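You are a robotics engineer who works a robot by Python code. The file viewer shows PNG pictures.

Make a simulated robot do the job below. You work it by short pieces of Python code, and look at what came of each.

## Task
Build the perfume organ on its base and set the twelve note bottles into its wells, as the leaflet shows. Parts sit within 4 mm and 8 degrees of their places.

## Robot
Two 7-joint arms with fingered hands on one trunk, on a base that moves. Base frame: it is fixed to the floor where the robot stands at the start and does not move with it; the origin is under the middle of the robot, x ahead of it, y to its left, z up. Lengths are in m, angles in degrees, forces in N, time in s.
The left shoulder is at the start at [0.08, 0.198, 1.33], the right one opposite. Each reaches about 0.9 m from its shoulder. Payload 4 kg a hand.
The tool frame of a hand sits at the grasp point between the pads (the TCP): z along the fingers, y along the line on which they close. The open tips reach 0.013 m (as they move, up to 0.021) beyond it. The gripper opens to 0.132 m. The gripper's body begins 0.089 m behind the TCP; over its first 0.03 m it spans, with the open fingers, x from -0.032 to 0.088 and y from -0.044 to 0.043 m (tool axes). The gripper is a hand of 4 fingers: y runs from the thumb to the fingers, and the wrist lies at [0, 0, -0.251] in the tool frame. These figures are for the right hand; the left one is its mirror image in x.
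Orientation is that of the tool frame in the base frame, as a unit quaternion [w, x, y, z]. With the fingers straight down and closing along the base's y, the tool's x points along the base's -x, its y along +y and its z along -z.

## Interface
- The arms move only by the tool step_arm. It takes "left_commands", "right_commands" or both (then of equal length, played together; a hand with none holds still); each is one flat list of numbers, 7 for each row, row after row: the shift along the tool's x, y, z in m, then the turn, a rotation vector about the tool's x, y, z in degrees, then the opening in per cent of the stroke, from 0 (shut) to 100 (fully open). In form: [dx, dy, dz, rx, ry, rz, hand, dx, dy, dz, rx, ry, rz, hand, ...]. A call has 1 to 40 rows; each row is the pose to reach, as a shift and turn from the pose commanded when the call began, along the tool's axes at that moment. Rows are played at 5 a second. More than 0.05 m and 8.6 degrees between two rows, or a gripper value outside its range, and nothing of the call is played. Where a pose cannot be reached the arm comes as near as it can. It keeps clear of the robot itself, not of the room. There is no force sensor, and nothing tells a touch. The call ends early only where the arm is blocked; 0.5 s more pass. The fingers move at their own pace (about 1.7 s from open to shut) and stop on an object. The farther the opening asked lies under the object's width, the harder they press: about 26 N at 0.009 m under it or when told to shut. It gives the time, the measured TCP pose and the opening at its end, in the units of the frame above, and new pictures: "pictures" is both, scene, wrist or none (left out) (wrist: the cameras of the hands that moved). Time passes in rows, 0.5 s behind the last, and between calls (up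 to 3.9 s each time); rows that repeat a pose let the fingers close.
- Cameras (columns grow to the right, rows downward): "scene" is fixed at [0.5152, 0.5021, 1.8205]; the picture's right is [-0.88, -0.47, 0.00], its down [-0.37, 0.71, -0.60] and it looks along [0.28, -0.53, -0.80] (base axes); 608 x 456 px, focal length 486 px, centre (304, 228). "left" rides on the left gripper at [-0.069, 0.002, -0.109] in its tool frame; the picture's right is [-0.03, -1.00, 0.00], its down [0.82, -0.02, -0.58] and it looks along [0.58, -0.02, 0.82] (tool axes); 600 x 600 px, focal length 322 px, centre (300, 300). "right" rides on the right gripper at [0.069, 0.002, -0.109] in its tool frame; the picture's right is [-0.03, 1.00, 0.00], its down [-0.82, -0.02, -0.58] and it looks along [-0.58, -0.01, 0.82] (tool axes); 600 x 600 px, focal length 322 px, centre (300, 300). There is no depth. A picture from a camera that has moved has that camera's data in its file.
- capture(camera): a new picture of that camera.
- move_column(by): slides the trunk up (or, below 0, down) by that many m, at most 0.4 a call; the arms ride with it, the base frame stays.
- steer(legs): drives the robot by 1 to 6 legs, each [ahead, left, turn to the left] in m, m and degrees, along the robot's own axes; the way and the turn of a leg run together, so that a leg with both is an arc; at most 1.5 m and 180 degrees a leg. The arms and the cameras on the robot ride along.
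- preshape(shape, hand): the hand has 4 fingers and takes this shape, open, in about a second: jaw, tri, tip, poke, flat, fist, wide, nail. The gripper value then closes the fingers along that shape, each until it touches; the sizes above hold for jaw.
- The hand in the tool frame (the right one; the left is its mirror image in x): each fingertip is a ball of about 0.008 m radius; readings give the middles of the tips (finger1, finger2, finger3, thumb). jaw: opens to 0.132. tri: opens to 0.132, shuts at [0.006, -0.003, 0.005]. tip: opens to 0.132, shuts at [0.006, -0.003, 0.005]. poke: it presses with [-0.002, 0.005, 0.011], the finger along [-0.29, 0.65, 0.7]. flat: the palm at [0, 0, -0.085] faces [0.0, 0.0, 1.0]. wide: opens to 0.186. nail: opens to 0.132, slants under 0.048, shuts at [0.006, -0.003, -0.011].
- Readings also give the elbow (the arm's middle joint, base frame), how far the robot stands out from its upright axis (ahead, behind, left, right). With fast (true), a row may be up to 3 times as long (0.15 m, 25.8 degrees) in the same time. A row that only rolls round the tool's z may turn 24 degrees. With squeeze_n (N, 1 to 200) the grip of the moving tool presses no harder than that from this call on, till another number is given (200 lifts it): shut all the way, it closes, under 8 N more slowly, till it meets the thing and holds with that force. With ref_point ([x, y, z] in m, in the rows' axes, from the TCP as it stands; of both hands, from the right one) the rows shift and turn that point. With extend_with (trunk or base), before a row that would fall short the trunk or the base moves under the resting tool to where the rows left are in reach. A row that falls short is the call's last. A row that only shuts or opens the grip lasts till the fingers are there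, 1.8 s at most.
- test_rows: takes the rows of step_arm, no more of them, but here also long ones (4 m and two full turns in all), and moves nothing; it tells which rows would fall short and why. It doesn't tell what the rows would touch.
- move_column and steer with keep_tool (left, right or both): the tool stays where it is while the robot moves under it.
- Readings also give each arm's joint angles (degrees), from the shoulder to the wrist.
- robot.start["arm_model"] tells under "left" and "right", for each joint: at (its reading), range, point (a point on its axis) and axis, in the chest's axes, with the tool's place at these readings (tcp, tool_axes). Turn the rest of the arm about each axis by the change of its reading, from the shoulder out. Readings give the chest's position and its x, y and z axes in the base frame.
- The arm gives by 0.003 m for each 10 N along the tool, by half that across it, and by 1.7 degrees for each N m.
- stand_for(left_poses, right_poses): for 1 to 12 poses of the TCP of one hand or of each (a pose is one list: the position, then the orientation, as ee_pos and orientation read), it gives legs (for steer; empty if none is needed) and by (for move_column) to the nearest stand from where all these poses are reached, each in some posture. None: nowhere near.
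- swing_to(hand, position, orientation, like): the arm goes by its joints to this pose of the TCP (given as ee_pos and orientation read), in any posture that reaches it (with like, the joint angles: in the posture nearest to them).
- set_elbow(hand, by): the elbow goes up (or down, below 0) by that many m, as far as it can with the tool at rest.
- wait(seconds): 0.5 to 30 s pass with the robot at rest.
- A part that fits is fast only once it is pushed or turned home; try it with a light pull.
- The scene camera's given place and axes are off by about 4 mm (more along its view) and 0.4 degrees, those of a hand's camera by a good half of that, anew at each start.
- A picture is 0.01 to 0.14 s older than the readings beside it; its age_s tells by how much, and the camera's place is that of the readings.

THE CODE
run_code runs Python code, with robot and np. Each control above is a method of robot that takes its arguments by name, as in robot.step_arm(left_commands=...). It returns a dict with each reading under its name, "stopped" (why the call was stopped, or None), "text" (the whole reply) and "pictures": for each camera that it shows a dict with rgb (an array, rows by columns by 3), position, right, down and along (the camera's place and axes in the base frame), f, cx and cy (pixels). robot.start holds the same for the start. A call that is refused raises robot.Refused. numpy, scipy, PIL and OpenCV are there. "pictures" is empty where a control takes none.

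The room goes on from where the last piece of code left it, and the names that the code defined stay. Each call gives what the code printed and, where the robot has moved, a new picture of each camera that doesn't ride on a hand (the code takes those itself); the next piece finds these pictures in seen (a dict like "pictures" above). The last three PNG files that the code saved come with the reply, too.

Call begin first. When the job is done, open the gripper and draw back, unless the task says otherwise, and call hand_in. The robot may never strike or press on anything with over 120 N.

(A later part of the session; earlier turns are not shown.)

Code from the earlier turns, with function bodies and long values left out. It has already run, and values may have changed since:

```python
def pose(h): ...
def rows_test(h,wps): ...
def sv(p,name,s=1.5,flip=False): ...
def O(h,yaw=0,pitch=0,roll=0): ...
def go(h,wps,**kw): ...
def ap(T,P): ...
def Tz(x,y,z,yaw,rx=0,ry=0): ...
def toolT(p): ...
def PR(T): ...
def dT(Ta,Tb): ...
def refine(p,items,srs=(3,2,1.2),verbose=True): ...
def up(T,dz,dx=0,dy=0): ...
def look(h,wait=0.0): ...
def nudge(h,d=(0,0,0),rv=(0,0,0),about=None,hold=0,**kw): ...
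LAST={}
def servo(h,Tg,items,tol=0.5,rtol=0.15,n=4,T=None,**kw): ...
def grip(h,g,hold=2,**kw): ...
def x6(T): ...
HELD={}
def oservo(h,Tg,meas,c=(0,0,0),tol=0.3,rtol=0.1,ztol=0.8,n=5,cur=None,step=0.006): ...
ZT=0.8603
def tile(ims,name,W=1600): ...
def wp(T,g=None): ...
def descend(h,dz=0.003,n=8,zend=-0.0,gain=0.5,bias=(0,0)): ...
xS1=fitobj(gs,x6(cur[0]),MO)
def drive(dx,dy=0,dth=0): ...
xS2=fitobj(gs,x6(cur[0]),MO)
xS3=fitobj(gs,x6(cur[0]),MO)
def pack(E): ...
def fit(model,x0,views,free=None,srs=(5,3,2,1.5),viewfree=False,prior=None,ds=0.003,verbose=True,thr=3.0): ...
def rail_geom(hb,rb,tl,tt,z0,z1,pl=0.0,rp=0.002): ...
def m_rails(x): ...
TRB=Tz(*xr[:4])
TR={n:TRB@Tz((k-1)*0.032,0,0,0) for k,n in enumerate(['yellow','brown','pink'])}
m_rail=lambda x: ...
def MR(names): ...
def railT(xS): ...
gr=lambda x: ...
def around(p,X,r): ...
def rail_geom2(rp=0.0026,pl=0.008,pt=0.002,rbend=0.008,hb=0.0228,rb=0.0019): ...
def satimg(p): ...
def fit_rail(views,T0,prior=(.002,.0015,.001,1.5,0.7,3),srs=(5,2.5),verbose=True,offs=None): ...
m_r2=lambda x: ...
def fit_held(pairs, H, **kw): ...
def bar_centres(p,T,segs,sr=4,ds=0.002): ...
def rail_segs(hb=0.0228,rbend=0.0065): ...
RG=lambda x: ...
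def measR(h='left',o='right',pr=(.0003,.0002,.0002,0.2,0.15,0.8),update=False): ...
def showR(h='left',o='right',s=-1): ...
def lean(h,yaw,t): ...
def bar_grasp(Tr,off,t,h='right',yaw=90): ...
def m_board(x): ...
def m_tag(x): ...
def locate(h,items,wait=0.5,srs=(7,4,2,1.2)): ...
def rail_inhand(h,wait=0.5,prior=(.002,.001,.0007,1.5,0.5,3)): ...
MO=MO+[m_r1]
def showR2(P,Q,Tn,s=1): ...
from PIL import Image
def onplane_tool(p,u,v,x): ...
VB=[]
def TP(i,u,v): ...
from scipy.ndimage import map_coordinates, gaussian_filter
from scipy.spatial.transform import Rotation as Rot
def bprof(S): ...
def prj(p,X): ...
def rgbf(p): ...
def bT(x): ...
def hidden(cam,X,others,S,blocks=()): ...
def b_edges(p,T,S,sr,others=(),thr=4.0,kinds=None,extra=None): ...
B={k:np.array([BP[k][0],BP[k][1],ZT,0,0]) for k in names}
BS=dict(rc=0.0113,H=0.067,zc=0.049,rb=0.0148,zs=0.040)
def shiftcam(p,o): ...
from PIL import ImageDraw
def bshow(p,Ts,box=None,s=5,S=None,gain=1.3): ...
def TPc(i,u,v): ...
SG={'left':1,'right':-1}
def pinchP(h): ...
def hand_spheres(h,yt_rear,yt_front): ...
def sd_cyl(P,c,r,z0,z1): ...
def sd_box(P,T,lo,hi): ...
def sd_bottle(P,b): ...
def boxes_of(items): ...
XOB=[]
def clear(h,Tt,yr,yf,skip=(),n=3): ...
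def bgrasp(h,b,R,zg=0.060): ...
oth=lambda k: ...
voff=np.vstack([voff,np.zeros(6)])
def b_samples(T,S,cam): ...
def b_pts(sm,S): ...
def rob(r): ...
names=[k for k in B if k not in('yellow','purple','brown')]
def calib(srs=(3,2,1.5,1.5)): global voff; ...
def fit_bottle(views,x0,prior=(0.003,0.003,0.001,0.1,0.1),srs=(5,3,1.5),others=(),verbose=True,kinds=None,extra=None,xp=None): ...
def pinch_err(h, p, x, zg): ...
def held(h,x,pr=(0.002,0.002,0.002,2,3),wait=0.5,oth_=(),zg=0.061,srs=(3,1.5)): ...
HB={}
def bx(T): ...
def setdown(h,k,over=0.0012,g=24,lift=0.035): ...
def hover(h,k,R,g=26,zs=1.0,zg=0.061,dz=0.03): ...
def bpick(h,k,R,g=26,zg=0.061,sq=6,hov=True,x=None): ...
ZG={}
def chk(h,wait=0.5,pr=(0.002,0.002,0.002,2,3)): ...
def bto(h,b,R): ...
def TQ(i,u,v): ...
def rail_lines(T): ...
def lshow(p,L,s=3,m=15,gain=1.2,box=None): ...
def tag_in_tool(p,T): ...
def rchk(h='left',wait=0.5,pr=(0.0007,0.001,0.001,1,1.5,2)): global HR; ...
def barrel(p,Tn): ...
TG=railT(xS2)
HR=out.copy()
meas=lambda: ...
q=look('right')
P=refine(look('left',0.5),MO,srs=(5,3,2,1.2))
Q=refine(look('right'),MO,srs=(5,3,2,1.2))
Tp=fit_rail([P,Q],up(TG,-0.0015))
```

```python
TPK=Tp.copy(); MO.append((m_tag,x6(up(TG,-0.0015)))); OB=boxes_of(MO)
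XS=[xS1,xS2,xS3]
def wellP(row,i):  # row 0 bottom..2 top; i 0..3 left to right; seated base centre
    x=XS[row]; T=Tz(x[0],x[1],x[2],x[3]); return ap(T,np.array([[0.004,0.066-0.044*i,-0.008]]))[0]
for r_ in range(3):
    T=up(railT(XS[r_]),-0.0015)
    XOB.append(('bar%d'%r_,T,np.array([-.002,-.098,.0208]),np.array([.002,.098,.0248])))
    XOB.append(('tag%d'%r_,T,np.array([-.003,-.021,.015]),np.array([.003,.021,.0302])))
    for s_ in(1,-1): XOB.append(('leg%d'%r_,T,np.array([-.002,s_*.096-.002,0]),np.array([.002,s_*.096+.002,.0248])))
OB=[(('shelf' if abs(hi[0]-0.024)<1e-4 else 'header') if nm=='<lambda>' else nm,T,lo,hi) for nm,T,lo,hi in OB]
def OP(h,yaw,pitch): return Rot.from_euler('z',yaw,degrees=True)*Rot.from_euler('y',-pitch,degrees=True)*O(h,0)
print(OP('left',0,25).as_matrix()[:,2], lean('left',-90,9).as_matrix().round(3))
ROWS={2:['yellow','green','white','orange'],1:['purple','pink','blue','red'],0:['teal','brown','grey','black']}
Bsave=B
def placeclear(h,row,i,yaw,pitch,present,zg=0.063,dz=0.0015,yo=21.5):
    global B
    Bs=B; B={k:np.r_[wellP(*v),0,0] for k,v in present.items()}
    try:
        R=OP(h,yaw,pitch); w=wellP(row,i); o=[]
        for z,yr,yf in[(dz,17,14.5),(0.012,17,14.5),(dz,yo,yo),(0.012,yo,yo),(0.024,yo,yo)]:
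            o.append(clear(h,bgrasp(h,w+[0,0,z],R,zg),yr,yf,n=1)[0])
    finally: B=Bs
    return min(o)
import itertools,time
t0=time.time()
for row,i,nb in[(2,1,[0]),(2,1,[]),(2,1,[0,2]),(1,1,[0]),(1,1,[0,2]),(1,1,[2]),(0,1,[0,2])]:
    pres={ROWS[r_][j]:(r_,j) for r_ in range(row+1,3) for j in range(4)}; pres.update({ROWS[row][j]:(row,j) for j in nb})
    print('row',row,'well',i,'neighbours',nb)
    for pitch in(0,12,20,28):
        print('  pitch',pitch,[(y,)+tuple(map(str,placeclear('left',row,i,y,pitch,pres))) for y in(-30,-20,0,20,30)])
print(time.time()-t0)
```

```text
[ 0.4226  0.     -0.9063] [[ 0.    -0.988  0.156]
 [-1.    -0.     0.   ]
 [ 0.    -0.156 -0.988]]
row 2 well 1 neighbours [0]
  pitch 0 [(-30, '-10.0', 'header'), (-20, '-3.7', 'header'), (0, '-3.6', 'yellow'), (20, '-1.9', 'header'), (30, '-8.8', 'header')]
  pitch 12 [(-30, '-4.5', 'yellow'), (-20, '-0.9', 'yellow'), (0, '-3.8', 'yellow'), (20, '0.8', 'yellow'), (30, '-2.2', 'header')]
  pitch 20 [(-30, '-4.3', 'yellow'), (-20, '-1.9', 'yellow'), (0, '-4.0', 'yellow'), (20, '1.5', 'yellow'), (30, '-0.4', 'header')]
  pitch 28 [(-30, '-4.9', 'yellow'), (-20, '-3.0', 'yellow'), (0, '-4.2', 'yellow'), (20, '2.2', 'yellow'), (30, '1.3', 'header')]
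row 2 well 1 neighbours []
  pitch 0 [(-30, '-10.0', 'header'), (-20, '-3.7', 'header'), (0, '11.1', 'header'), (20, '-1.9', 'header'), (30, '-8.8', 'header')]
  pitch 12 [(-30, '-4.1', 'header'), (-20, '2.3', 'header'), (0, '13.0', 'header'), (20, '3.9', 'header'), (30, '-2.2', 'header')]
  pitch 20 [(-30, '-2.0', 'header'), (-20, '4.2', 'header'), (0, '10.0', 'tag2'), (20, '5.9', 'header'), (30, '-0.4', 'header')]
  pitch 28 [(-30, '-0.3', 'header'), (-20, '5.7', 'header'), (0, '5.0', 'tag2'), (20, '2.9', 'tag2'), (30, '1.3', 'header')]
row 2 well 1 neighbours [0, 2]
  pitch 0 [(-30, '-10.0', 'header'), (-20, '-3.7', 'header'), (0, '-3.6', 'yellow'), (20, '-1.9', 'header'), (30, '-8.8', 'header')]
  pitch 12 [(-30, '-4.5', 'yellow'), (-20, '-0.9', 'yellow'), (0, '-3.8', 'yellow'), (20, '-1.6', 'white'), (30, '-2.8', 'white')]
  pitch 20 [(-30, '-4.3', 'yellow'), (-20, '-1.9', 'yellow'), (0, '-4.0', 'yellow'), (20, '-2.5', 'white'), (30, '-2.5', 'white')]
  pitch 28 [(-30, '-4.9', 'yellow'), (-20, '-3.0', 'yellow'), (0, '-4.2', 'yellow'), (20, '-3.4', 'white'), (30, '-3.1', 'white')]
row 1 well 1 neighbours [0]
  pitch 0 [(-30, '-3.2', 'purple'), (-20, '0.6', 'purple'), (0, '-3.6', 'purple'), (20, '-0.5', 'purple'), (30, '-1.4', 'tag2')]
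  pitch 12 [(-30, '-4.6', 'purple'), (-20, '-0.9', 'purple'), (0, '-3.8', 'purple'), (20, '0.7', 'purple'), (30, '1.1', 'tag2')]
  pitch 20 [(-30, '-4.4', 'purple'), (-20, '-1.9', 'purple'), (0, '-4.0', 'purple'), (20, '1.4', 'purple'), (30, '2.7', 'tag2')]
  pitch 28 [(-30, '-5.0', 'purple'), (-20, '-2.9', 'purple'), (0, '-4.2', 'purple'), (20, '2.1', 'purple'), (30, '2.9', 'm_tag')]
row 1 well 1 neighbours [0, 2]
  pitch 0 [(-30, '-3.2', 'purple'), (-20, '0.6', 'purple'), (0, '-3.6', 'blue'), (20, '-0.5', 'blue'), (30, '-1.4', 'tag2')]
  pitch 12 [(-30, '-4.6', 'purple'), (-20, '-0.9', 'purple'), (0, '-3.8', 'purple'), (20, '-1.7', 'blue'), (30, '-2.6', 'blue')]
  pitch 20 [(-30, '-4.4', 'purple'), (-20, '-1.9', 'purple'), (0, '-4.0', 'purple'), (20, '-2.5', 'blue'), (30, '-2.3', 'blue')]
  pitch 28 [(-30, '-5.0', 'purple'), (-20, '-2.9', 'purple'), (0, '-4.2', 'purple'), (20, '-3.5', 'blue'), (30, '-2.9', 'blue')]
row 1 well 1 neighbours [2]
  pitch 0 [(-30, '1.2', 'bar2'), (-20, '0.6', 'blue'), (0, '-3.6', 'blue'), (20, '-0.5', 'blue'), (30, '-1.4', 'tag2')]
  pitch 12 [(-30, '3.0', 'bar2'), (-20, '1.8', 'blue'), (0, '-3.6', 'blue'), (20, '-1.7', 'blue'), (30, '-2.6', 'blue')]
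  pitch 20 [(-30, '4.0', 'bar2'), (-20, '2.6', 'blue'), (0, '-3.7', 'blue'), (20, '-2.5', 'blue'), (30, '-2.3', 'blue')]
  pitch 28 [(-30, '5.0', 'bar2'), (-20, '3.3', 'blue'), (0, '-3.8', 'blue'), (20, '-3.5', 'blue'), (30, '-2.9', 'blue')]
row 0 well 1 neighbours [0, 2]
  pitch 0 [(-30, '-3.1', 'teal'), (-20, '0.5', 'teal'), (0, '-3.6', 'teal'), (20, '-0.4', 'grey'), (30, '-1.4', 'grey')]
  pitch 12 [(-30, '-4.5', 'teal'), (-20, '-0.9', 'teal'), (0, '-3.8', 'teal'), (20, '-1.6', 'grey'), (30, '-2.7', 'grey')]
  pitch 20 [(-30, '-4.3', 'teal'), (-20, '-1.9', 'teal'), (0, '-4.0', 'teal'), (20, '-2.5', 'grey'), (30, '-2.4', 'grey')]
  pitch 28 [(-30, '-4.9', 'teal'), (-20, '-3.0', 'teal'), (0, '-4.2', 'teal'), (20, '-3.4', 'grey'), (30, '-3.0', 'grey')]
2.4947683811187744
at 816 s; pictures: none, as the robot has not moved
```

```python
def unwrap(views,b,others=(),az=np.arange(60,300.1,1.0),zs=np.arange(0.042,0.005,-0.00026)):
    A,Z=np.meshgrid(np.radians(az),zs); N=np.stack([np.cos(A),np.sin(A),0*A],-1)
    X=(N*BS['rb']+np.stack([0*A+b[0],0*A+b[1],Z+b[2]],-1)).reshape(-1,3); N=N.reshape(-1,3)
    best=np.zeros(len(X)); out=np.zeros((len(X),3))
    for p in views:
        cam=np.array(p['position']); d=cam-X; L=np.linalg.norm(d,axis=1); sc=(d*N).sum(1)/L/L
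        uv=prj(p,X); ok=(uv>1).all(1)&(uv<599).all(1)&(sc>best)
        ii=np.clip(uv.astype(int),0,599); ok&=~p['mask'][ii[:,1],ii[:,0]]
        near=[o for o in others if np.hypot(o[0]-b[0],o[1]-b[1])<0.13]
        idx=np.where(ok)[0]; idx=idx[~hidden(cam,X[idx],near,BS)] if len(idx) else idx
        for ch in range(3): out[idx,ch]=map_coordinates(p['rgb'][...,ch].astype(float),[uv[idx,1]-.5,uv[idx,0]-.5],order=3)
        best[idx]=sc[idx]
    out=out.reshape(len(zs),len(az),3); out=np.clip((np.clip(out,0,255)/max(60,np.percentile(out,99)))**0.7*255,0,255)
    im=Image.fromarray(out.astype(np.uint8)).resize((len(az)*2,len(zs)*2),Image.BICUBIC); d=ImageDraw.Draw(im)
    for a in range(int(az[0]),int(az[-1])+1,20):
        u=(a-az[0])*2; d.line([(u,0),(u,12)],fill=(0,255,255)); d.text((u+2,10),str(a),fill=(0,255,255))
    return im
VBc=[shiftcam(p,o) for p,o in zip(VB,voff)]
B0=dict(B); B0['blue']=np.array([0.561,0.1011,ZT,0,0]); B0['teal']=np.array([0.6179,0.0972,ZT,0,0])
W=Image.new('RGB',(3*490,3*292))
for i,k in enumerate(names):
    im=unwrap(VBc,B0[k],[B0[j] for j in B0 if j!=k]); W.paste(im,((i%3)*490,(i//3)*292))
W.save('a.png'); print(names)
```

```text
['blue', 'teal', 'white', 'green', 'pink', 'grey', 'black', 'orange', 'red']
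at 816 s; pictures: a.png
```

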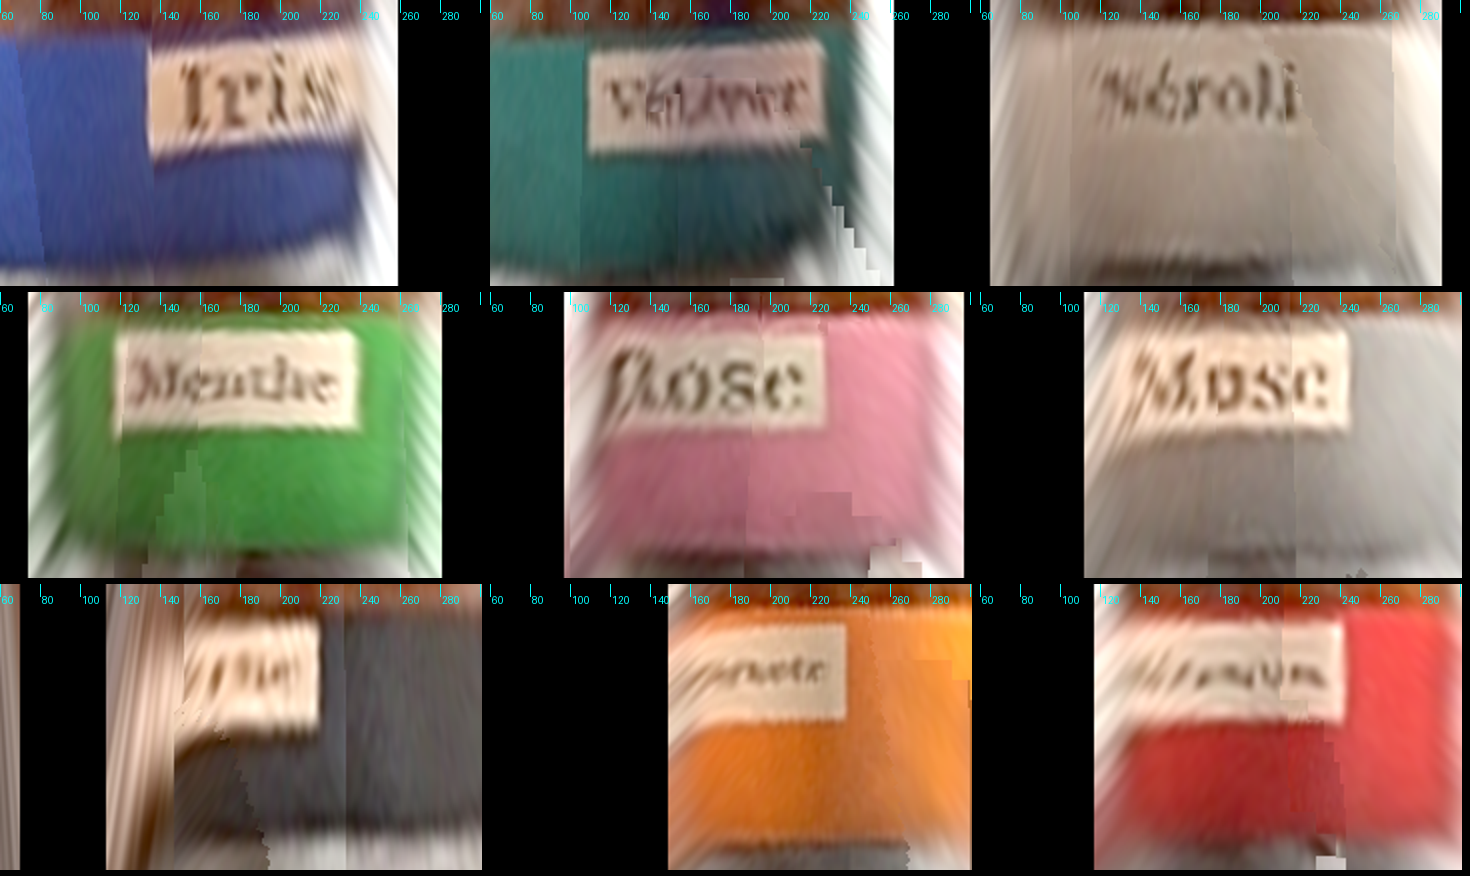

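```python
AZ=dict(blue=194,teal=169,white=167,green=178,pink=168,grey=185,black=159,orange=178,red=182)
for pitch in(0,12,22):
    print(pitch,[(y,)+tuple(map(str,min(clear('left',bgrasp('left',B['green'],OP('left',y,pitch),0.062),a,b,['green'],1)[0] for a,b in[(24,24),(17,14)]))) for y in(-30,-15,0,15,30,45)])
go('right',[((0.52,-0.37,1.04),O('right',20),30)])
go('left',[((0.56,-0.06,1.03),O('left',0),26)])
drive(0.05,0.155)
```

```text
0 [(-30, '-8.2', 'pink'), (-15, '1.7', 'pink'), (0, '-2.8', 'pink'), (15, '-2.5', 'pink'), (30, '-5.1', 'white'), (45, '-3.5', 'white')]
12 [(-30, '-10.9', 'pink'), (-15, '0.3', 'pink'), (0, '-3.4', 'pink'), (15, '-1.8', 'pink'), (30, '-8.7', 'white'), (45, '-8.9', 'white')]
22 [(-30, '-11.0', 'pink'), (-15, '-1.5', 'pink'), (0, '-4.1', 'pink'), (15, '-2.7', 'white'), (30, '-10.9', 'white'), (45, '-11.3', 'white')]
right at [ 0.5184 -0.3706  1.0407] err mm [-1.6 -0.6  0.7] deg 0.12 w 0.0718
left at [ 0.5586 -0.0602  1.0316] err mm [-1.4 -0.2  1.6] deg 0.34 w 0.0389
base [0.2211, -0.0587, -0.2]
at 822 s; pictures: scene
```

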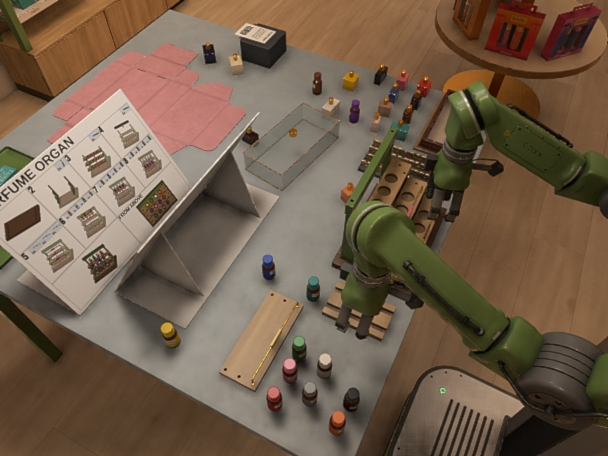

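```python
PAIR={'left':1,'right':1}
def pinchP(h): return np.array([SG[h]*PAIR[h]*0.018,0,0.005])
def pickclear(h,k,yaw,pitch,zg=0.062,yo=24):
    T=bgrasp(h,B[k],OP(h,yaw,pitch),zg)
    return min(clear(h,T,a,b,[k],1)[0] for a,b in[(yo,yo),(17,14)[::PAIR[h]]])
print([(y,)+tuple(map(str,pickclear('left','green',y,0))) for y in(50,60,70,80,90)])
PAIR['left']=-1
print([(y,)+tuple(map(str,pickclear('left','green',y,0))) for y in(-100,-90,-75,-60,-45,-30,-20,-10,0,15)])
print([(j['range']) for j in robot.start['arm_model']['left']['joints']] if 'joints' in robot.start['arm_model']['left'] else robot.start['arm_model']['left'].keys())
```

```text
[(50, '-1.3', 'white'), (60, '4.3', 'white'), (70, '7.2', 'white'), (80, '5.3', 'white'), (90, '5.9', 'white')]
[(-100, '5.3', 'white'), (-90, '5.9', 'white'), (-75, '11.2', 'white'), (-60, '19.9', 'white'), (-45, '19.2', 'pink'), (-30, '10.6', 'pink'), (-20, '4.9', 'pink'), (-10, '0.1', 'pink'), (0, '-2.8', 'pink'), (15, '-2.5', 'pink')]
dict_keys(['at', 'range', 'point', 'axis', 'slides', 'tcp', 'tool_axes'])
at 822 s; pictures: none, as the robot has not moved
```

```python
def hover(h,k,R,g=26,zs=1.0,zg=0.061,dz=0.03):
    Tg=bgrasp(h,B[k],R,zg); c1=clear(h,Tg,8+g*0.66,8+g*0.66,[k],2); c2=clear(h,Tg,*((17,14)[::PAIR[h]]),[k],1); print('clearance',[(float(a),b) for a,b in c1+c2])
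    p0,R0_=pose(h); w=[]
    if p0[2]<zs-0.002: w.append((np.r_[p0[:2],zs],R0_,g))
    w+= [(np.r_[Tg[:2,3],max(zs,Tg[2,3]+dz)],R,g),wp(up(Tg,dz),g)]
    go(h,w,step=0.035)
    p=look(h,0.5); x=fit_bottle([p],B[k],others=oth(k),prior=(0.004,0.004,0.001,0.1,0.1),srs=(7,4,1.5)); return p,x
GC=10
def bpick(h,k,R,g=26,zg=0.061,sq=6,hov=True,x=None):
    if hov: p,x=hover(h,k,R,g,zg=zg)
    assert np.hypot(*(x[:2]-B[k][:2]))<0.006
    go(h,[wp(up(bgrasp(h,x,R,zg),0.002),g)],step=0.012)
    for i in range(5):
        p=look(h,0.5); x=fit_bottle([p],x,others=oth(k),verbose=False); e=pinch_err(h,p,x,zg); print('   centring',e.round(2))
        if np.abs(e[:2]).max()<0.5 and abs(e[2])<0.7: break
        assert np.abs(e).max()<7
        if i<4: nudge(h,e/1000*0.85)
    HB[h]=np.linalg.inv(toolT(p))@bT(x); ZG[h]=zg
    grip(h,GC,hold=6,squeeze_n=sq)
    nudge(h,(0,0,0.006),step=0.003)
    return chk(h)
def chk(h,wait=0.5,pr=(0.002,0.002,0.002,2,3)):
    p=look(h,wait); x=bx(toolT(p)@HB[h]); x=fit_bottle([p],x,prior=pr,srs=(3,1.5)); e=pinch_err(h,p,x,ZG.get(h,0.061)); print('   pinch err',e.round(2),'tips',np.array(p['tips'])[:,1]*1000)
    tp=np.array(p['tips']); m=np.sign(tp[:,0])==np.sign(pinchP(h)[0]); assert np.abs(tp[m,1]).sum()>0.031 and np.abs(e).max()<3,'not held'
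    return p,x
Rg=OP('left',-50,0)
p,x=bpick('left','green',Rg)
bshow(p,[bT(x)],box=[200,130,400,400],s=4).save('a.png')
```

```text
clearance [(21.9, 'pink'), (26.2, 'white'), (21.7, 'pink')]
left at [0.717  0.1378 0.9585] err mm [-1.5  1.   2.2] deg 0.23 w 0.0359
 bottle [706.98 151.57 860.47] tilt [-0.02  0.07] sd [0.07 0.07 0.28 0.08 0.07] n [66] res 0.10
left at [0.7193 0.1368 0.9275] err mm [ 0.7 -1.  -1. ] deg 0.17 w 0.0359
   centring [-0.9  -0.52 -2.23]
   centring [-0.53 -0.44  0.04]
   centring [ 0.3   0.35 -0.65]
grip 0.017 [[-0.0179, 0.0166, 0.0055], [0.0186, 0.0086, 0.0015], [0.0183, -0.0077, 0.002], [-0.0177, -0.0173, 0.0053]]
 bottle [706.47 151.18 865.36] tilt [-0.17  0.36] sd [0.09 0.08 0.29 0.13 0.12] n [53] res 0.17
   pinch err [ 0.11  0.2  -0.6 ] tips [ 16.6   8.6  -7.7 -17.3]
at 833 s; pictures: scene, a.png
```

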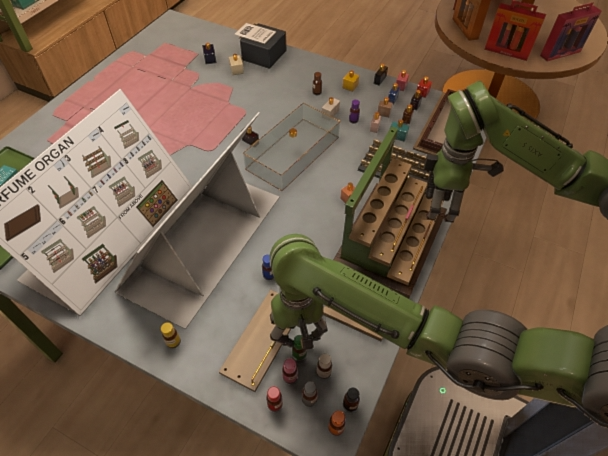

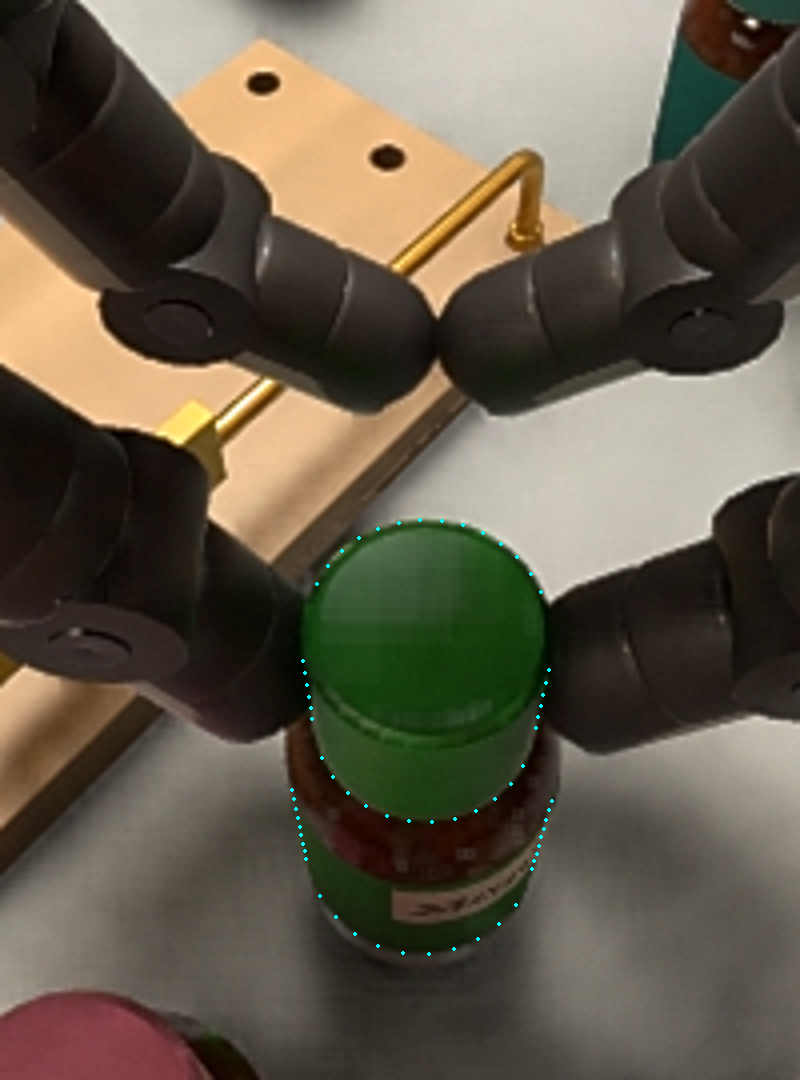

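```python
go('left',[wp(bto('left',[0.707,0.150,ZT+0.03],Rg),GC),wp(bto('left',[0.695,0.10,ZT+0.03],Rg),GC),wp(bto('left',[0.635,0.082,ZT+0.03],Rg),GC),wp(bto('left',[0.635,0.082,ZT+0.007],Rg),GC)],step=0.02)
p,x=chk('left')
p,x=setdown('left','green')
PAIR['left']=1
TY=TR['yellow']; print(x6(TY))
XOB.append(('rholder',Tz(*TRB[:4]) if np.ndim(TRB)==1 else TRB,np.array([-.042,-.106,-.011]),np.array([.042,.106,0])))
Hn=HR.copy(); Hn[:3,:3]=np.array([[0,-1,0],[-1,0,0],[0,0,-1.]]); Hn[:3,3]=[0,0,0.0312]
Tgy=TY@np.linalg.inv(Hn); print(x6(Tgy),clear('left',Tgy,13.5,13.5,n=4))
```

```text
left at [0.6462 0.0684 0.9356] err mm [-0.4  0.2  2.3] deg 0.26 w 0.0169
 bottle [632.93  83.73 868.94] tilt [0.32 0.39] sd [0.09 0.08 0.29 0.13 0.13] n [51] res 0.16
   pinch err [ 0.08  0.19 -0.62] tips [ 16.6   8.6  -7.7 -17.3]
grip 0.0316 [[-0.0191, 0.0244, 0.0047], [0.0177, 0.0241, 0.0049], [0.0179, -0.0242, 0.0051], [-0.0178, -0.0232, 0.005]]
 bottle [633.91  82.8  861.69] tilt [0.01 0.11] sd [0.06 0.07 0.21 0.07 0.07] n [66] res 0.22
   released; pinch err [0.04 0.31 1.21]
 bottle [633.52  83.28 861.92] tilt [0.02 0.11] sd [0.07 0.08 0.33 0.08 0.08] n [66] res 0.14
[0.7585 0.1551 0.8715 1.214  0.     0.    ]
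[  0.7585   0.1551   0.9027 -88.786  180.       0.    ] [(np.float64(13.6), 'pink'), (np.float64(18.2), 'rholder'), (np.float64(29.4), 'table'), (np.float64(52.9), 'white')]
at 842 s; pictures: scene
```

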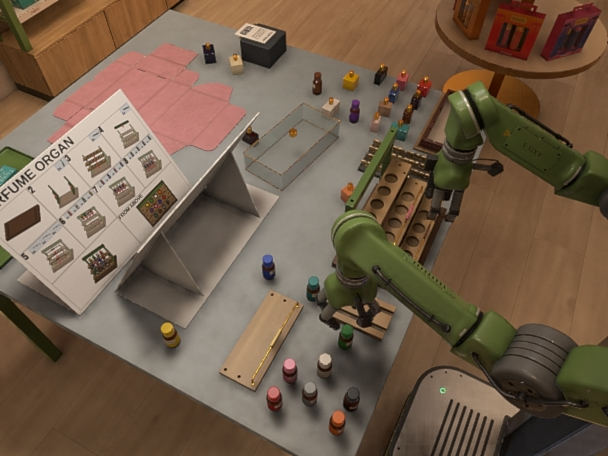

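```python
xb=TRB if np.ndim(TRB)==1 else x6(TRB); MB=[(m_board,xb)]
go('left',[((0.66,0.08,1.0),O('left',-50),40),((0.735,0.155,0.985),O('left',-15),60)])
P1=refine(look('left',0.5),MB,srs=(5,3,2,1.2))
go('left',[(Tgy[:3,3]+[0,0,0.07],PR(Tgy)[1],8),wp(up(Tgy,0.025),8)],hold=3)
P2=refine(look('left',0.5),MB,srs=(5,3,2,1.2))
Ty=fit_rail([P1,P2],up(TY,-0.001),prior=(0.001,0.001,0.001,0.5,0.5,3)); print(dT(Ty,TY))
print('hand from grasp',dT(toolT(P2),Ty@np.linalg.inv(Hn)))
tile([lshow(P1,rail_lines(Ty),s=3),lshow(P2,rail_lines(Ty),s=2,box=[200,50,400,500])],'a.png')
```

```text
left at [0.7351 0.1557 0.9847] err mm [ 0.1  0.7 -0.3] deg 0.18 w 0.079
n 157 med|r| 0.13 in<0.5: 0.87 x [0.]
  cam shift [0.28 0.51 0.04] [ 0.04 -0.01 -0.01]
left at [0.7592 0.1553 0.9265] err mm [ 0.7  0.2 -1.2] deg 0.37 w 0.0098
n 117 med|r| 0.27 in<0.5: 0.76 x [0.]
  cam shift [ 0.31  0.49 -0.69] [ 0.04 -0.01 -0.01]
rail fit n [116, 66] med 0.12 dz [0.0483 0.0239 0.9736] [-0.0516 -0.2429 -0.4179] sd [0.0452 0.1256 0.1248] [0.0364 0.1172 0.3254]
(array([ 0.23, -0.08, -0.03]), array([-0.23, -0.42, -0.05]))
hand from grasp (array([-0.13,  0.51, 24.93]), array([-0.09,  0.29,  0.02]))
at 848 s; pictures: scene, a.png
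```

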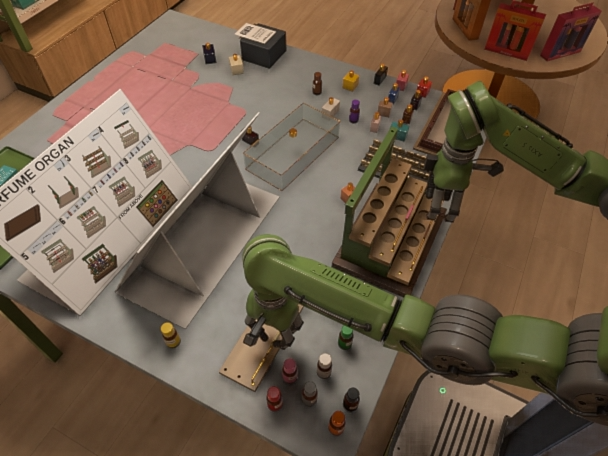

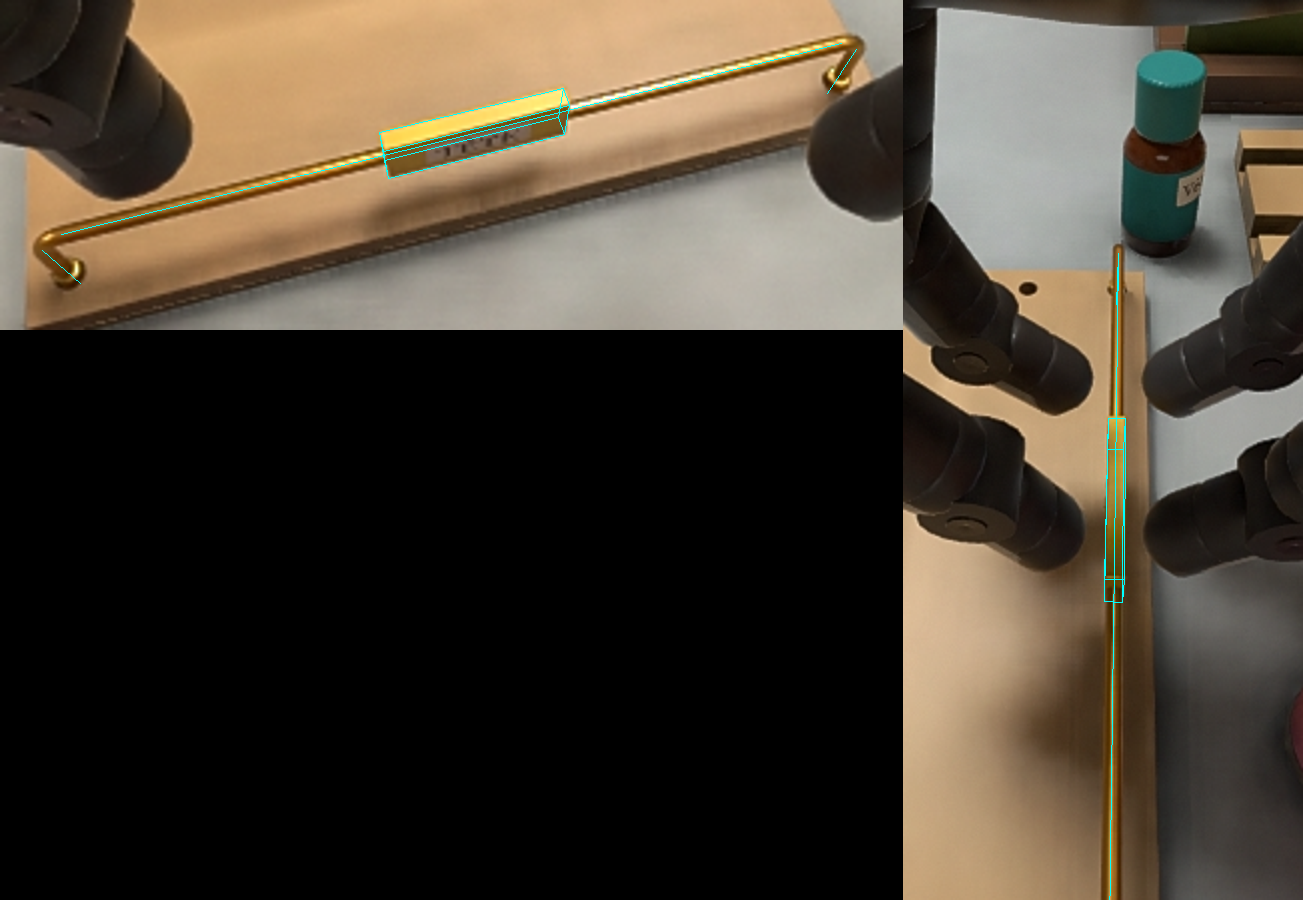

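```python
Hn=np.eye(4); Hn[:3,:3]=Rot.from_euler('z',-0.7,degrees=True).as_matrix()@np.array([[0,-1,0],[-1,0,0],[0,0,-1.]]); Hn[:3,3]=[0,-0.0005,0.0305]; print(Hn[:3,1],HR[:3,1])
Tyy=Ty.copy(); Tyy[:3,:3]=TY[:3,:3]
Tgy=Tyy@np.linalg.inv(Hn)
T=servo('left',up(Tgy,0.012),MB,tol=0.7,rtol=0.3,n=3,step=0.008)
T=servo('left',Tgy,MB,tol=0.5,rtol=0.25,n=4,step=0.005)
p=refine(look('left',0.5),MB,srs=(3,2,1.2)); HR=np.linalg.inv(toolT(p))@Ty; print(dT(toolT(p),Tgy))
ims=[lshow(p,rail_lines(Ty),s=2,box=[200,50,400,500])]
grip('left',0,hold=6,squeeze_n=10)
p,Tn,H=rchk(pr=(0.0005,0.0005,0.0005,0.5,1,1)); ims.append(lshow(p,rail_lines(Tn),s=2,box=[200,50,400,500]))
nudge('left',(0,0,0.004),step=0.002); p=refine(look('left',0.5),MB,srs=(3,2,1.2)); print(dT(toolT(p),Tgy))
nudge('left',(0,0,0.009),step=0.002)
p,Tn,H=rchk(pr=(0.0005,0.0005,0.0005,0.5,1,1)); ims.append(lshow(p,rail_lines(Tn),s=2,box=[200,50,400,500]))
p=refine(look('left',0.5),MB,srs=(3,2,1.2)); print(dT(toolT(p),Tgy))
W=Image.new('RGB',(1200,900))
for i,im in enumerate(ims): W.paste(im,(400*i,0))
W.save('a.png')
```

```text
[-0.9999  0.0122  0.    ] [-0.9999  0.0159  0.0042]
servo 1 [-0.05  0.26  0.47] [0.17 0.19 0.09]
servo 1 [-0.06 -0.37 -0.02] [0.12 0.1  0.15]
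n 116 med|r| 0.20 in<0.5: 0.83 x [0.]
  cam shift [-0.02  0.66 -0.72] [ 0.06  0.01 -0.02]
(array([-0.07, -0.37, -0.04]), array([0.12, 0.1 , 0.15]))
grip 0.0002 [[-0.018, 0.0076, 0.005], [0.019, 0.0081, 0.005], [0.0183, -0.0069, 0.005], [-0.0183, -0.0072, 0.0047]]
tips [7.6 8.1 6.9 7.2] tag in tool [-0.44 -0.17  7.85] axis [-1.     0.007  0.007] up [-0.007  0.008 -1.   ]
n 108 med|r| 0.21 in<0.5: 0.86 x [0.]
  cam shift [ 0.44 -0.12  0.15] [-0.01 -0.02 -0.01]
(array([-0.28,  0.19,  3.46]), array([0.09, 0.17, 0.11]))
tips [7.6 8.1 6.9 7.2] tag in tool [-0.44 -0.2   7.85] axis [-1.     0.008  0.007] up [-0.007  0.008 -1.   ]
n 93 med|r| 0.19 in<0.5: 0.83 x [0.]
  cam shift [ 0.09  0.33 -0.23] [ 0.03 -0.    0.  ]
(array([-0.78,  0.58, 13.89]), array([0.17, 0.17, 0.07]))
at 858 s; pictures: scene, a.png
```

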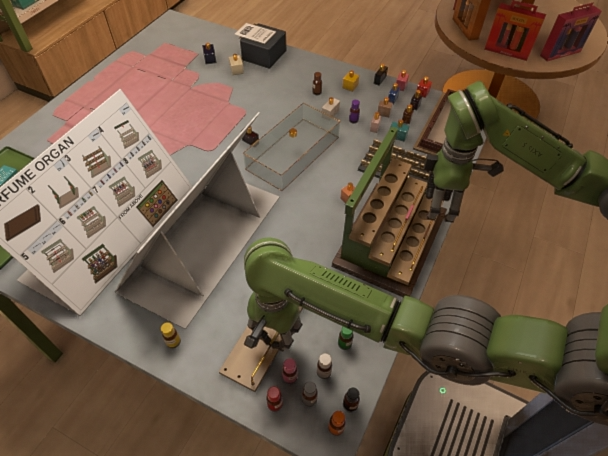

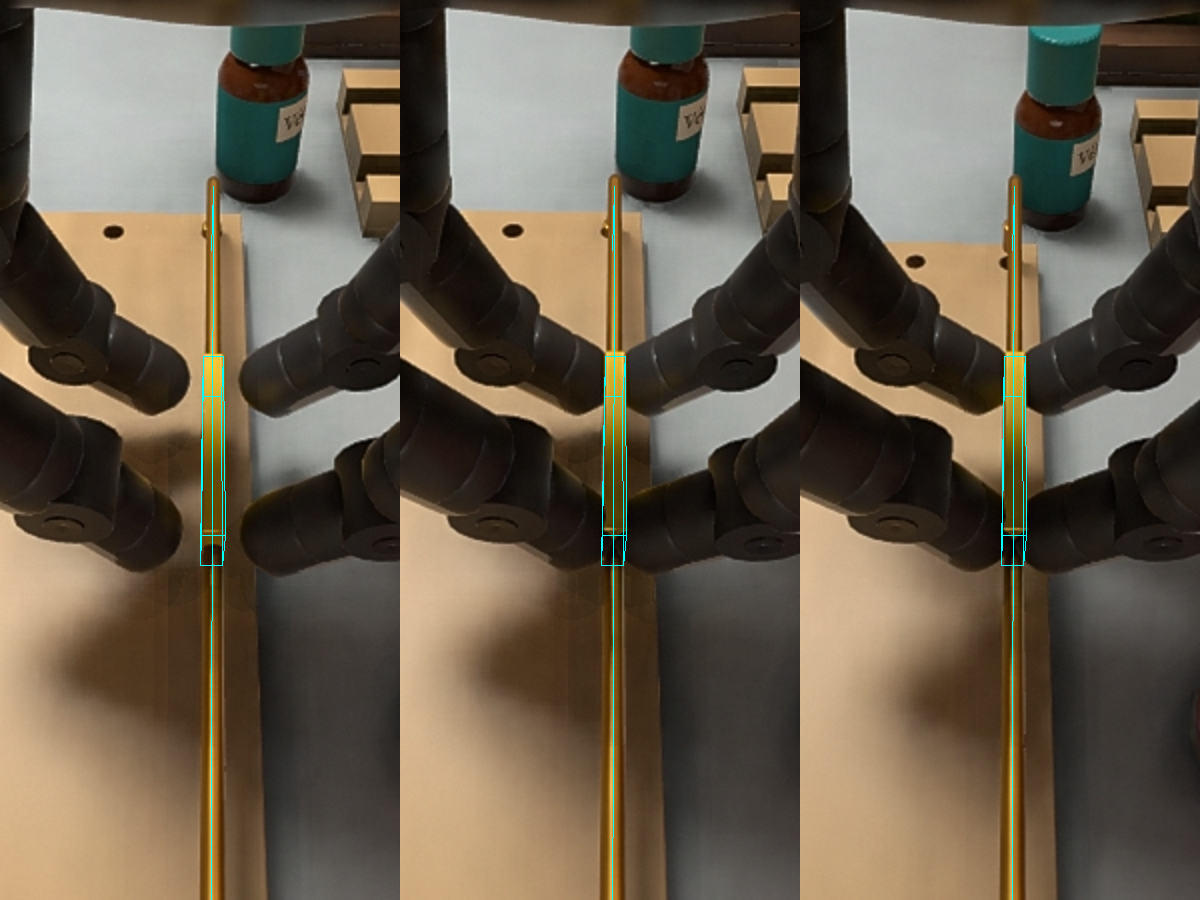

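```python
HR=H.copy()
go('left',[((0.758,0.155,0.99),O('left',-89),0)],step=0.02); p,Tn,H=rchk()
go('left',[((0.68,0.06,1.03),O('left',-90),0),((0.665,0.04,1.06),O('left',-90),0)],step=0.02); p,Tn,H=rchk()
drive(-0.04,-0.155); p,Tn,H=rchk()
TG0=railT(xS3)
def leanT(a,dz):
    c=np.eye(4); c[2,3]=-0.007; Rr=np.eye(4); Rr[:3,:3]=Rot.from_euler('y',-a,degrees=True).as_matrix()
    return up(TG0@c@Rr@np.linalg.inv(c),dz)
XOBall=list(XOB); XOB=[o for o in XOBall if not o[0].endswith('2')]
for a in(0,4,6,8,10):
    print(a,[(dz,yt,clear('left',leanT(a,dz)@np.linalg.inv(HR),yt,yt,n=1)[0][0].item()) for dz in(0.03,0.01,0.004,-0.0015) for yt in(7.5,11.3)])
print(rows_test('left',[wp(leanT(8,0.03)@np.linalg.inv(HR),0),wp(leanT(8,0.0)@np.linalg.inv(HR),0)]))
```

```text
left at [0.7565 0.1548 0.989 ] err mm [-1.5 -0.2 -1. ] deg 0.37 w 0.0003
tips [7.6 8.1 7.8 7.2] tag in tool [-0.44 -0.32  7.85] axis [-1.     0.004  0.007] up [-0.007  0.009 -1.   ]
left at [0.6664 0.0388 1.0611] err mm [ 1.4 -1.2  1.1] deg 0.23 w 0.0002
tips [7.6 8.1 7.8 7.2] tag in tool [-0.45 -0.38  7.86] axis [-1.     0.004  0.007] up [-0.007  0.01  -1.   ]
base [0.1741, -0.2154, -0.6]
tips [7.6 8.1 7.8 7.2] tag in tool [-0.4  -0.45  7.81] axis [-1.     0.005  0.01 ] up [-0.01   0.008 -1.   ]
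0 [(0.03, 7.5, 0.7), (0.03, 11.3, -2.1), (0.01, 7.5, -3.8), (0.01, 11.3, -6.8), (0.004, 7.5, -3.8), (0.004, 11.3, -6.8), (-0.0015, 7.5, -3.8), (-0.0015, 11.3, -6.8)]
4 [(0.03, 7.5, 6.4), (0.03, 11.3, 3.4), (0.01, 7.5, 1.8), (0.01, 11.3, -1.1), (0.004, 7.5, 1.8), (0.004, 11.3, -1.1), (-0.0015, 7.5, 1.8), (-0.0015, 11.3, -1.1)]
6 [(0.03, 7.5, 9.2), (0.03, 11.3, 6.2), (0.01, 7.5, 4.8), (0.01, 11.3, 1.8), (0.004, 7.5, 4.8), (0.004, 11.3, 1.8), (-0.0015, 7.5, 4.8), (-0.0015, 11.3, 1.8)]
8 [(0.03, 7.5, 11.9), (0.03, 11.3, 9.0), (0.01, 7.5, 7.7), (0.01, 11.3, 4.7), (0.004, 7.5, 7.7), (0.004, 11.3, 4.7), (-0.0015, 7.5, 7.7), (-0.0015, 11.3, 4.7)]
10 [(0.03, 7.5, 14.7), (0.03, 11.3, 11.7), (0.01, 7.5, 10.7), (0.01, 11.3, 7.7), (0.004, 7.5, 10.7), (0.004, 11.3, 7.7), (-0.0015, 7.5, 10.7), (-0.0015, 11.3, 7.7)]
every row is in reach
at 866 s; pictures: scene
```

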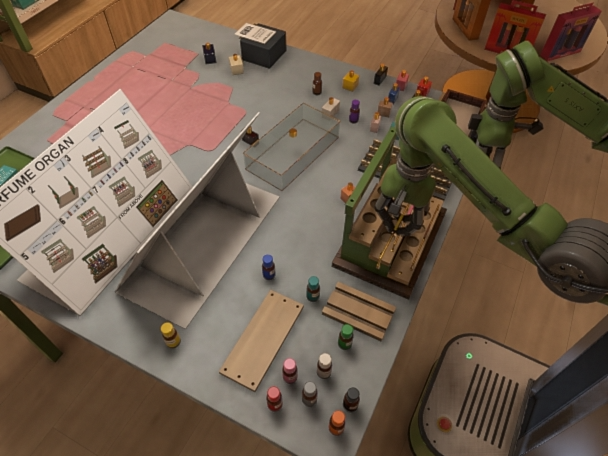

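```python
TG=leanT(8,0); HELD['left']=HR.copy()
Th=leanT(8,0.025); Th[0,3]-=0.008
Tt=Th@np.linalg.inv(HR)
go('left',[((0.63,-0.19,1.06),PR(Tt)[1],0),wp(Tt,0)],step=0.02); p,Tn,H=rchk()
pairs=[]
for pos,yaw in [((0.545,-0.32,1.06),22),((0.615,-0.41,1.055),65),((0.585,-0.38,1.052),45)]:
    go('right',[(pos,O('right',yaw),100)],hold=2)
    P=refine(look('left',0.5),MO,srs=(5,3,2,1.2)); Q=refine(look('right'),MO,srs=(5,3,2,1.2))
    pairs.append((P,Q))
out=fit_held(pairs,HR,prior=(0.002,0.003,0.003,2,1.5,3)); out=fit_held(pairs,out,prior=(0.002,0.003,0.003,2,1.5,3)); print(out,HR)
Tn=toolT(P)@out
tile([lshow(P,rail_lines(Tn),s=2,box=[100,0,500,500]),lshow(Q,rail_lines(Tn),s=2,box=[100,100,500,600])],'a.png')
```

```text
left at [ 0.6632 -0.217   1.0508] err mm [1.6 0.3 3. ] deg 0.29 w 0.0002
tips [7.6 8.1 7.8 7.2] tag in tool [-0.44 -0.3   7.85] axis [-1.     0.005  0.007] up [-0.007  0.009 -1.   ]
right at [ 0.543  -0.3193  1.0627] err mm [-2.   0.7  2.7] deg 0.19 w 0.1321
n 662 med|r| 0.26 in<0.5: 0.77 x [0.]
  cam shift [-1.32 -0.56 -1.34] [-0.01  0.04 -0.05]
n 1536 med|r| 0.22 in<0.5: 0.84 x [0.]
  cam shift [-0.06  0.15 -0.28] [ 0.01 -0.02 -0.03]
right at [ 0.6159 -0.4116  1.056 ] err mm [ 0.9 -1.6  1. ] deg 0.43 w 0.1321
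n 666 med|r| 0.29 in<0.5: 0.73 x [0.]
  cam shift [-0.55  0.75  0.6 ] [ 0.01  0.03 -0.04]
n 1649 med|r| 0.19 in<0.5: 0.88 x [0.]
  cam shift [ 0.88 -0.2  -0.82] [-0.09 -0.07 -0.07]
right at [ 0.585  -0.3792  1.0524] err mm [0.  0.8 0.4] deg 0.40 w 0.1321
n 663 med|r| 0.25 in<0.5: 0.79 x [0.]
  cam shift [-0.95  0.5   0.58] [-0.    0.02 -0.03]
n 1424 med|r| 0.22 in<0.5: 0.81 x [0.]
  cam shift [0.1  0.13 0.08] [-0.04 -0.03 -0.02]
rail fit n [63, 55, 63, 52, 63, 53] med 0.32 dz [ 0.171  -0.9481  0.6051] [-0.1206  0.4748  1.4493] sd [0.0264 0.1122 0.2565] [0.0206 0.236  0.3528]
rail fit n [63, 55, 63, 53, 63, 53] med 0.30 dz [-0.0008 -0.0392  0.0311] [-0.0002  0.0728 -0.003 ] sd [0.0264 0.1107 0.2564] [0.0195 0.2324 0.3502]
[[-0.0053 -1.      0.0025  0.0005]
 [-0.9998  0.0052 -0.0169  0.0001]
 [ 0.0169 -0.0026 -0.9999  0.0298]
 [ 0.      0.      0.      1.    ]] [[-0.0076 -0.9999 -0.007  -0.0003]
 [-0.9999  0.0075  0.0084 -0.0004]
 [-0.0083  0.007  -0.9999  0.0304]
 [ 0.      0.      0.      1.    ]]
at 877 s; pictures: scene, a.png
```

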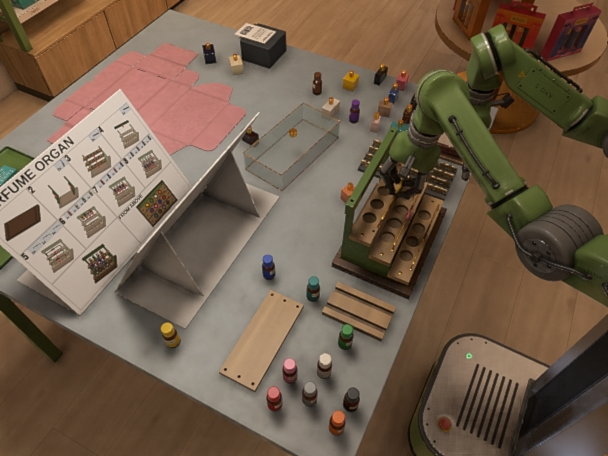

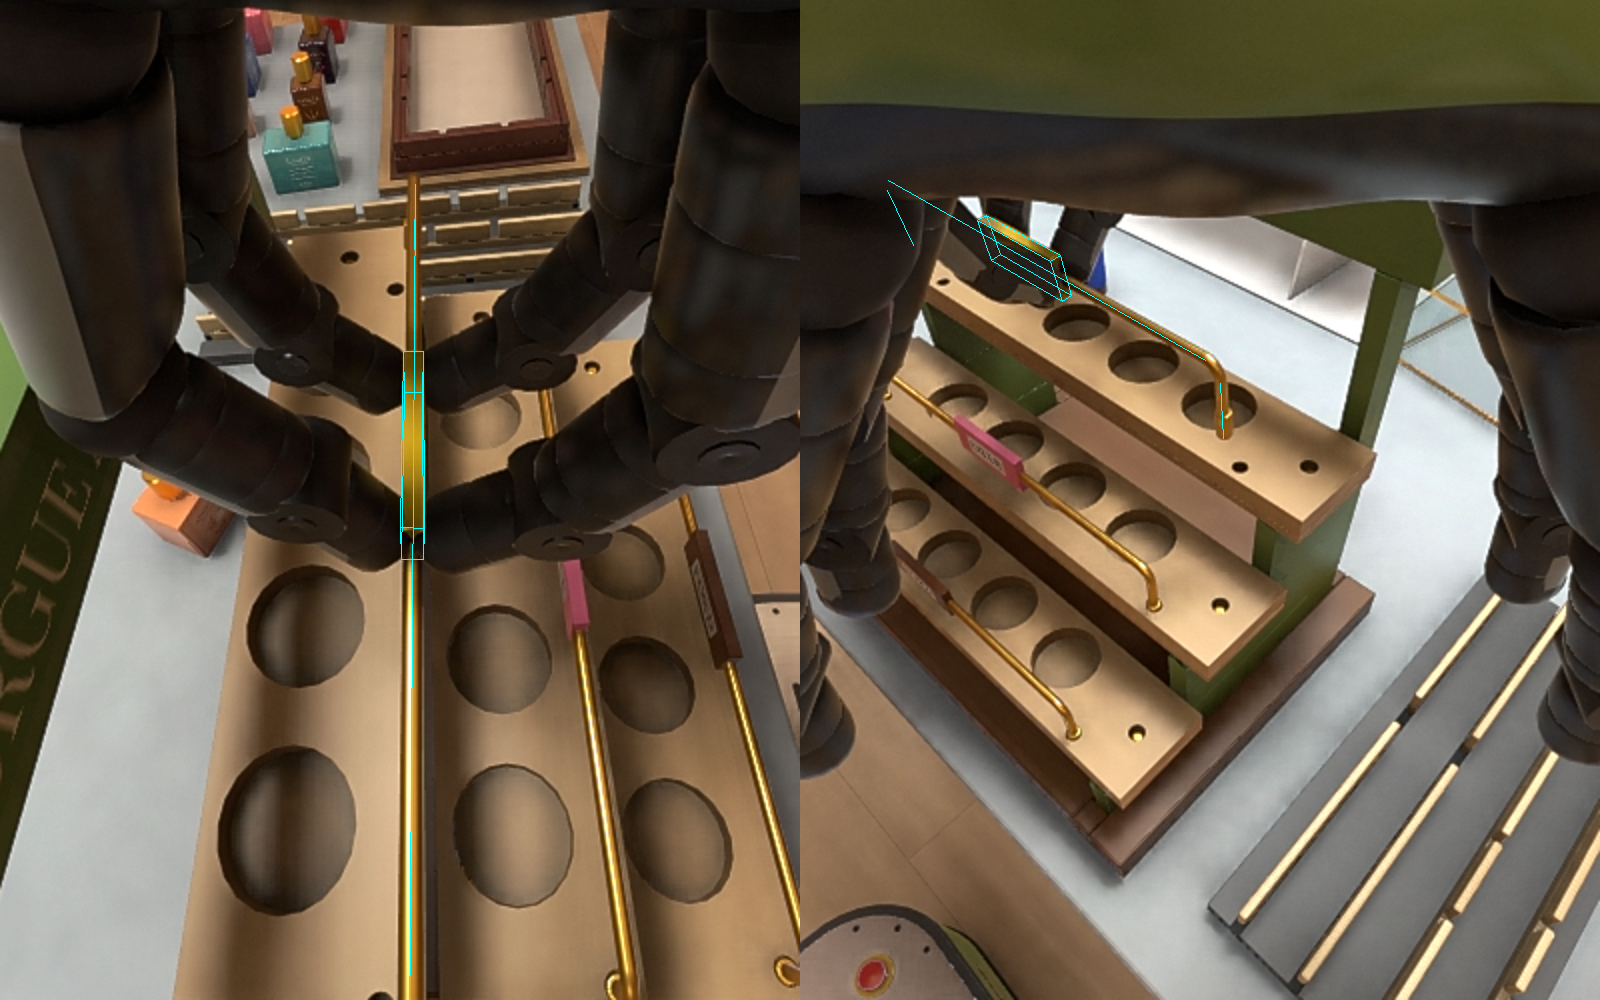

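```python
for P,Q in pairs: print(x6(toolT(P)), )
HR=out.copy(); HELD['left']=HR.copy()
go('right',[((0.585,-0.378,1.04),O('right',45),100)])
cP=np.array([0,0,-0.007])
cur=oservo('left',up(TG,0.016),meas,cP,tol=0.6,rtol=0.25,n=4)
cur=oservo('left',up(TG,0.0098),meas,cP,tol=0.35,rtol=0.17,n=6,cur=cur)
def showpegs(s=8,r=22):
    P,Q=LAST['left'],LAST['right']; P=P[0] if isinstance(P,tuple) else P; Q=Q[0] if isinstance(Q,tuple) else Q
    Tn=toolT(P)@HELD['left']; ims=[]
    for p,y in[(Q,-.096),(P,-.096),(P,.096)]:
        c=ap(TG0,np.array([[0,y,0.002]])); u,v=prj(p,c)[0]; v=max(v,r); a=np.linspace(0,2*np.pi,25)
        L=[ap(TG0,np.stack([.0033*np.cos(a),y+.0033*np.sin(a),0*a],1)),ap(Tn,np.stack([.0029*np.cos(a),y+.0029*np.sin(a),0*a-.007],1))]
        ims.append(lshow(p,L,s=12,box=[int(u-r),int(v-r),int(u+r),int(v+r)],gain=1.2))
    W=Image.new('RGB',(sum(i.width for i in ims),ims[0].height))
    for i,im in enumerate(ims): W.paste(im,(i*im.width,0))
    W.save('a.png')
print({k:type(v) for k,v in LAST.items()})
showpegs()
```

```text
[   0.6616   -0.2152    1.0505  -89.4403 -172.3389    0.248 ]
[   0.6619   -0.2153    1.0487  -89.405  -172.3062    0.3388]
[   0.6617   -0.2154    1.049   -89.3829 -172.2863    0.3135]
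right at [ 0.5833 -0.3784  1.0391] err mm [-1.7 -0.4 -0.9] deg 0.14 w 0.1321
   0 [-8.61  1.16 10.94] [ 0.09  1.4  -0.03] slip [-0.03  0.08  0.3 ] [-0.3   0.12  0.21]
   1 [ 0.61 -0.11  1.83] [ 0.06 -0.52  0.24] slip [ 0.28 -0.03  0.2 ] [-0.2  -0.44  0.17]
   2 [-0.34 -0.45  0.58] [0.   0.27 0.02] slip [0.11 0.   0.11] [-0.12 -0.17 -0.01]
   0 [-0.34 -0.45  6.78] [0.   0.27 0.02] slip [0.11 0.   0.11] [-0.12 -0.17 -0.01]
   1 [ 0.6   0.3  -0.29] [ 0.28  0.1  -0.47] slip [0.01 0.05 0.11] [-0.06  0.08  0.  ]
   2 [0.05 0.44 0.09] [0.3  0.01 0.04] slip [0.04 0.   0.09] [-0.04 -0.02 -0.  ]
   3 [-0.01 -0.47 -0.26] [-0.02  0.    0.03] slip [-0.02  0.05  0.14] [-0.08  0.14  0.  ]
   4 [-0.27 -0.51  0.02] [ 0.   -0.16  0.04] slip [0.05 0.03 0.14] [-0.06 -0.05  0.01]
   5 [-0.03  1.05  0.28] [-0.06 -0.28  0.09] slip [0.1  0.05 0.09] [-0.02 -0.13  0.01]
   6 [-0.86 -0.09 -0.4 ] [-0.32  0.49  0.08] slip [0.01 0.04 0.08] [-0.03  0.1   0.02]
{'right': <class 'dict'>, 'slip': <class 'tuple'>, 'left': <class 'dict'>, 'm': <class 'tuple'>}
at 887 s; pictures: scene, a.png
```

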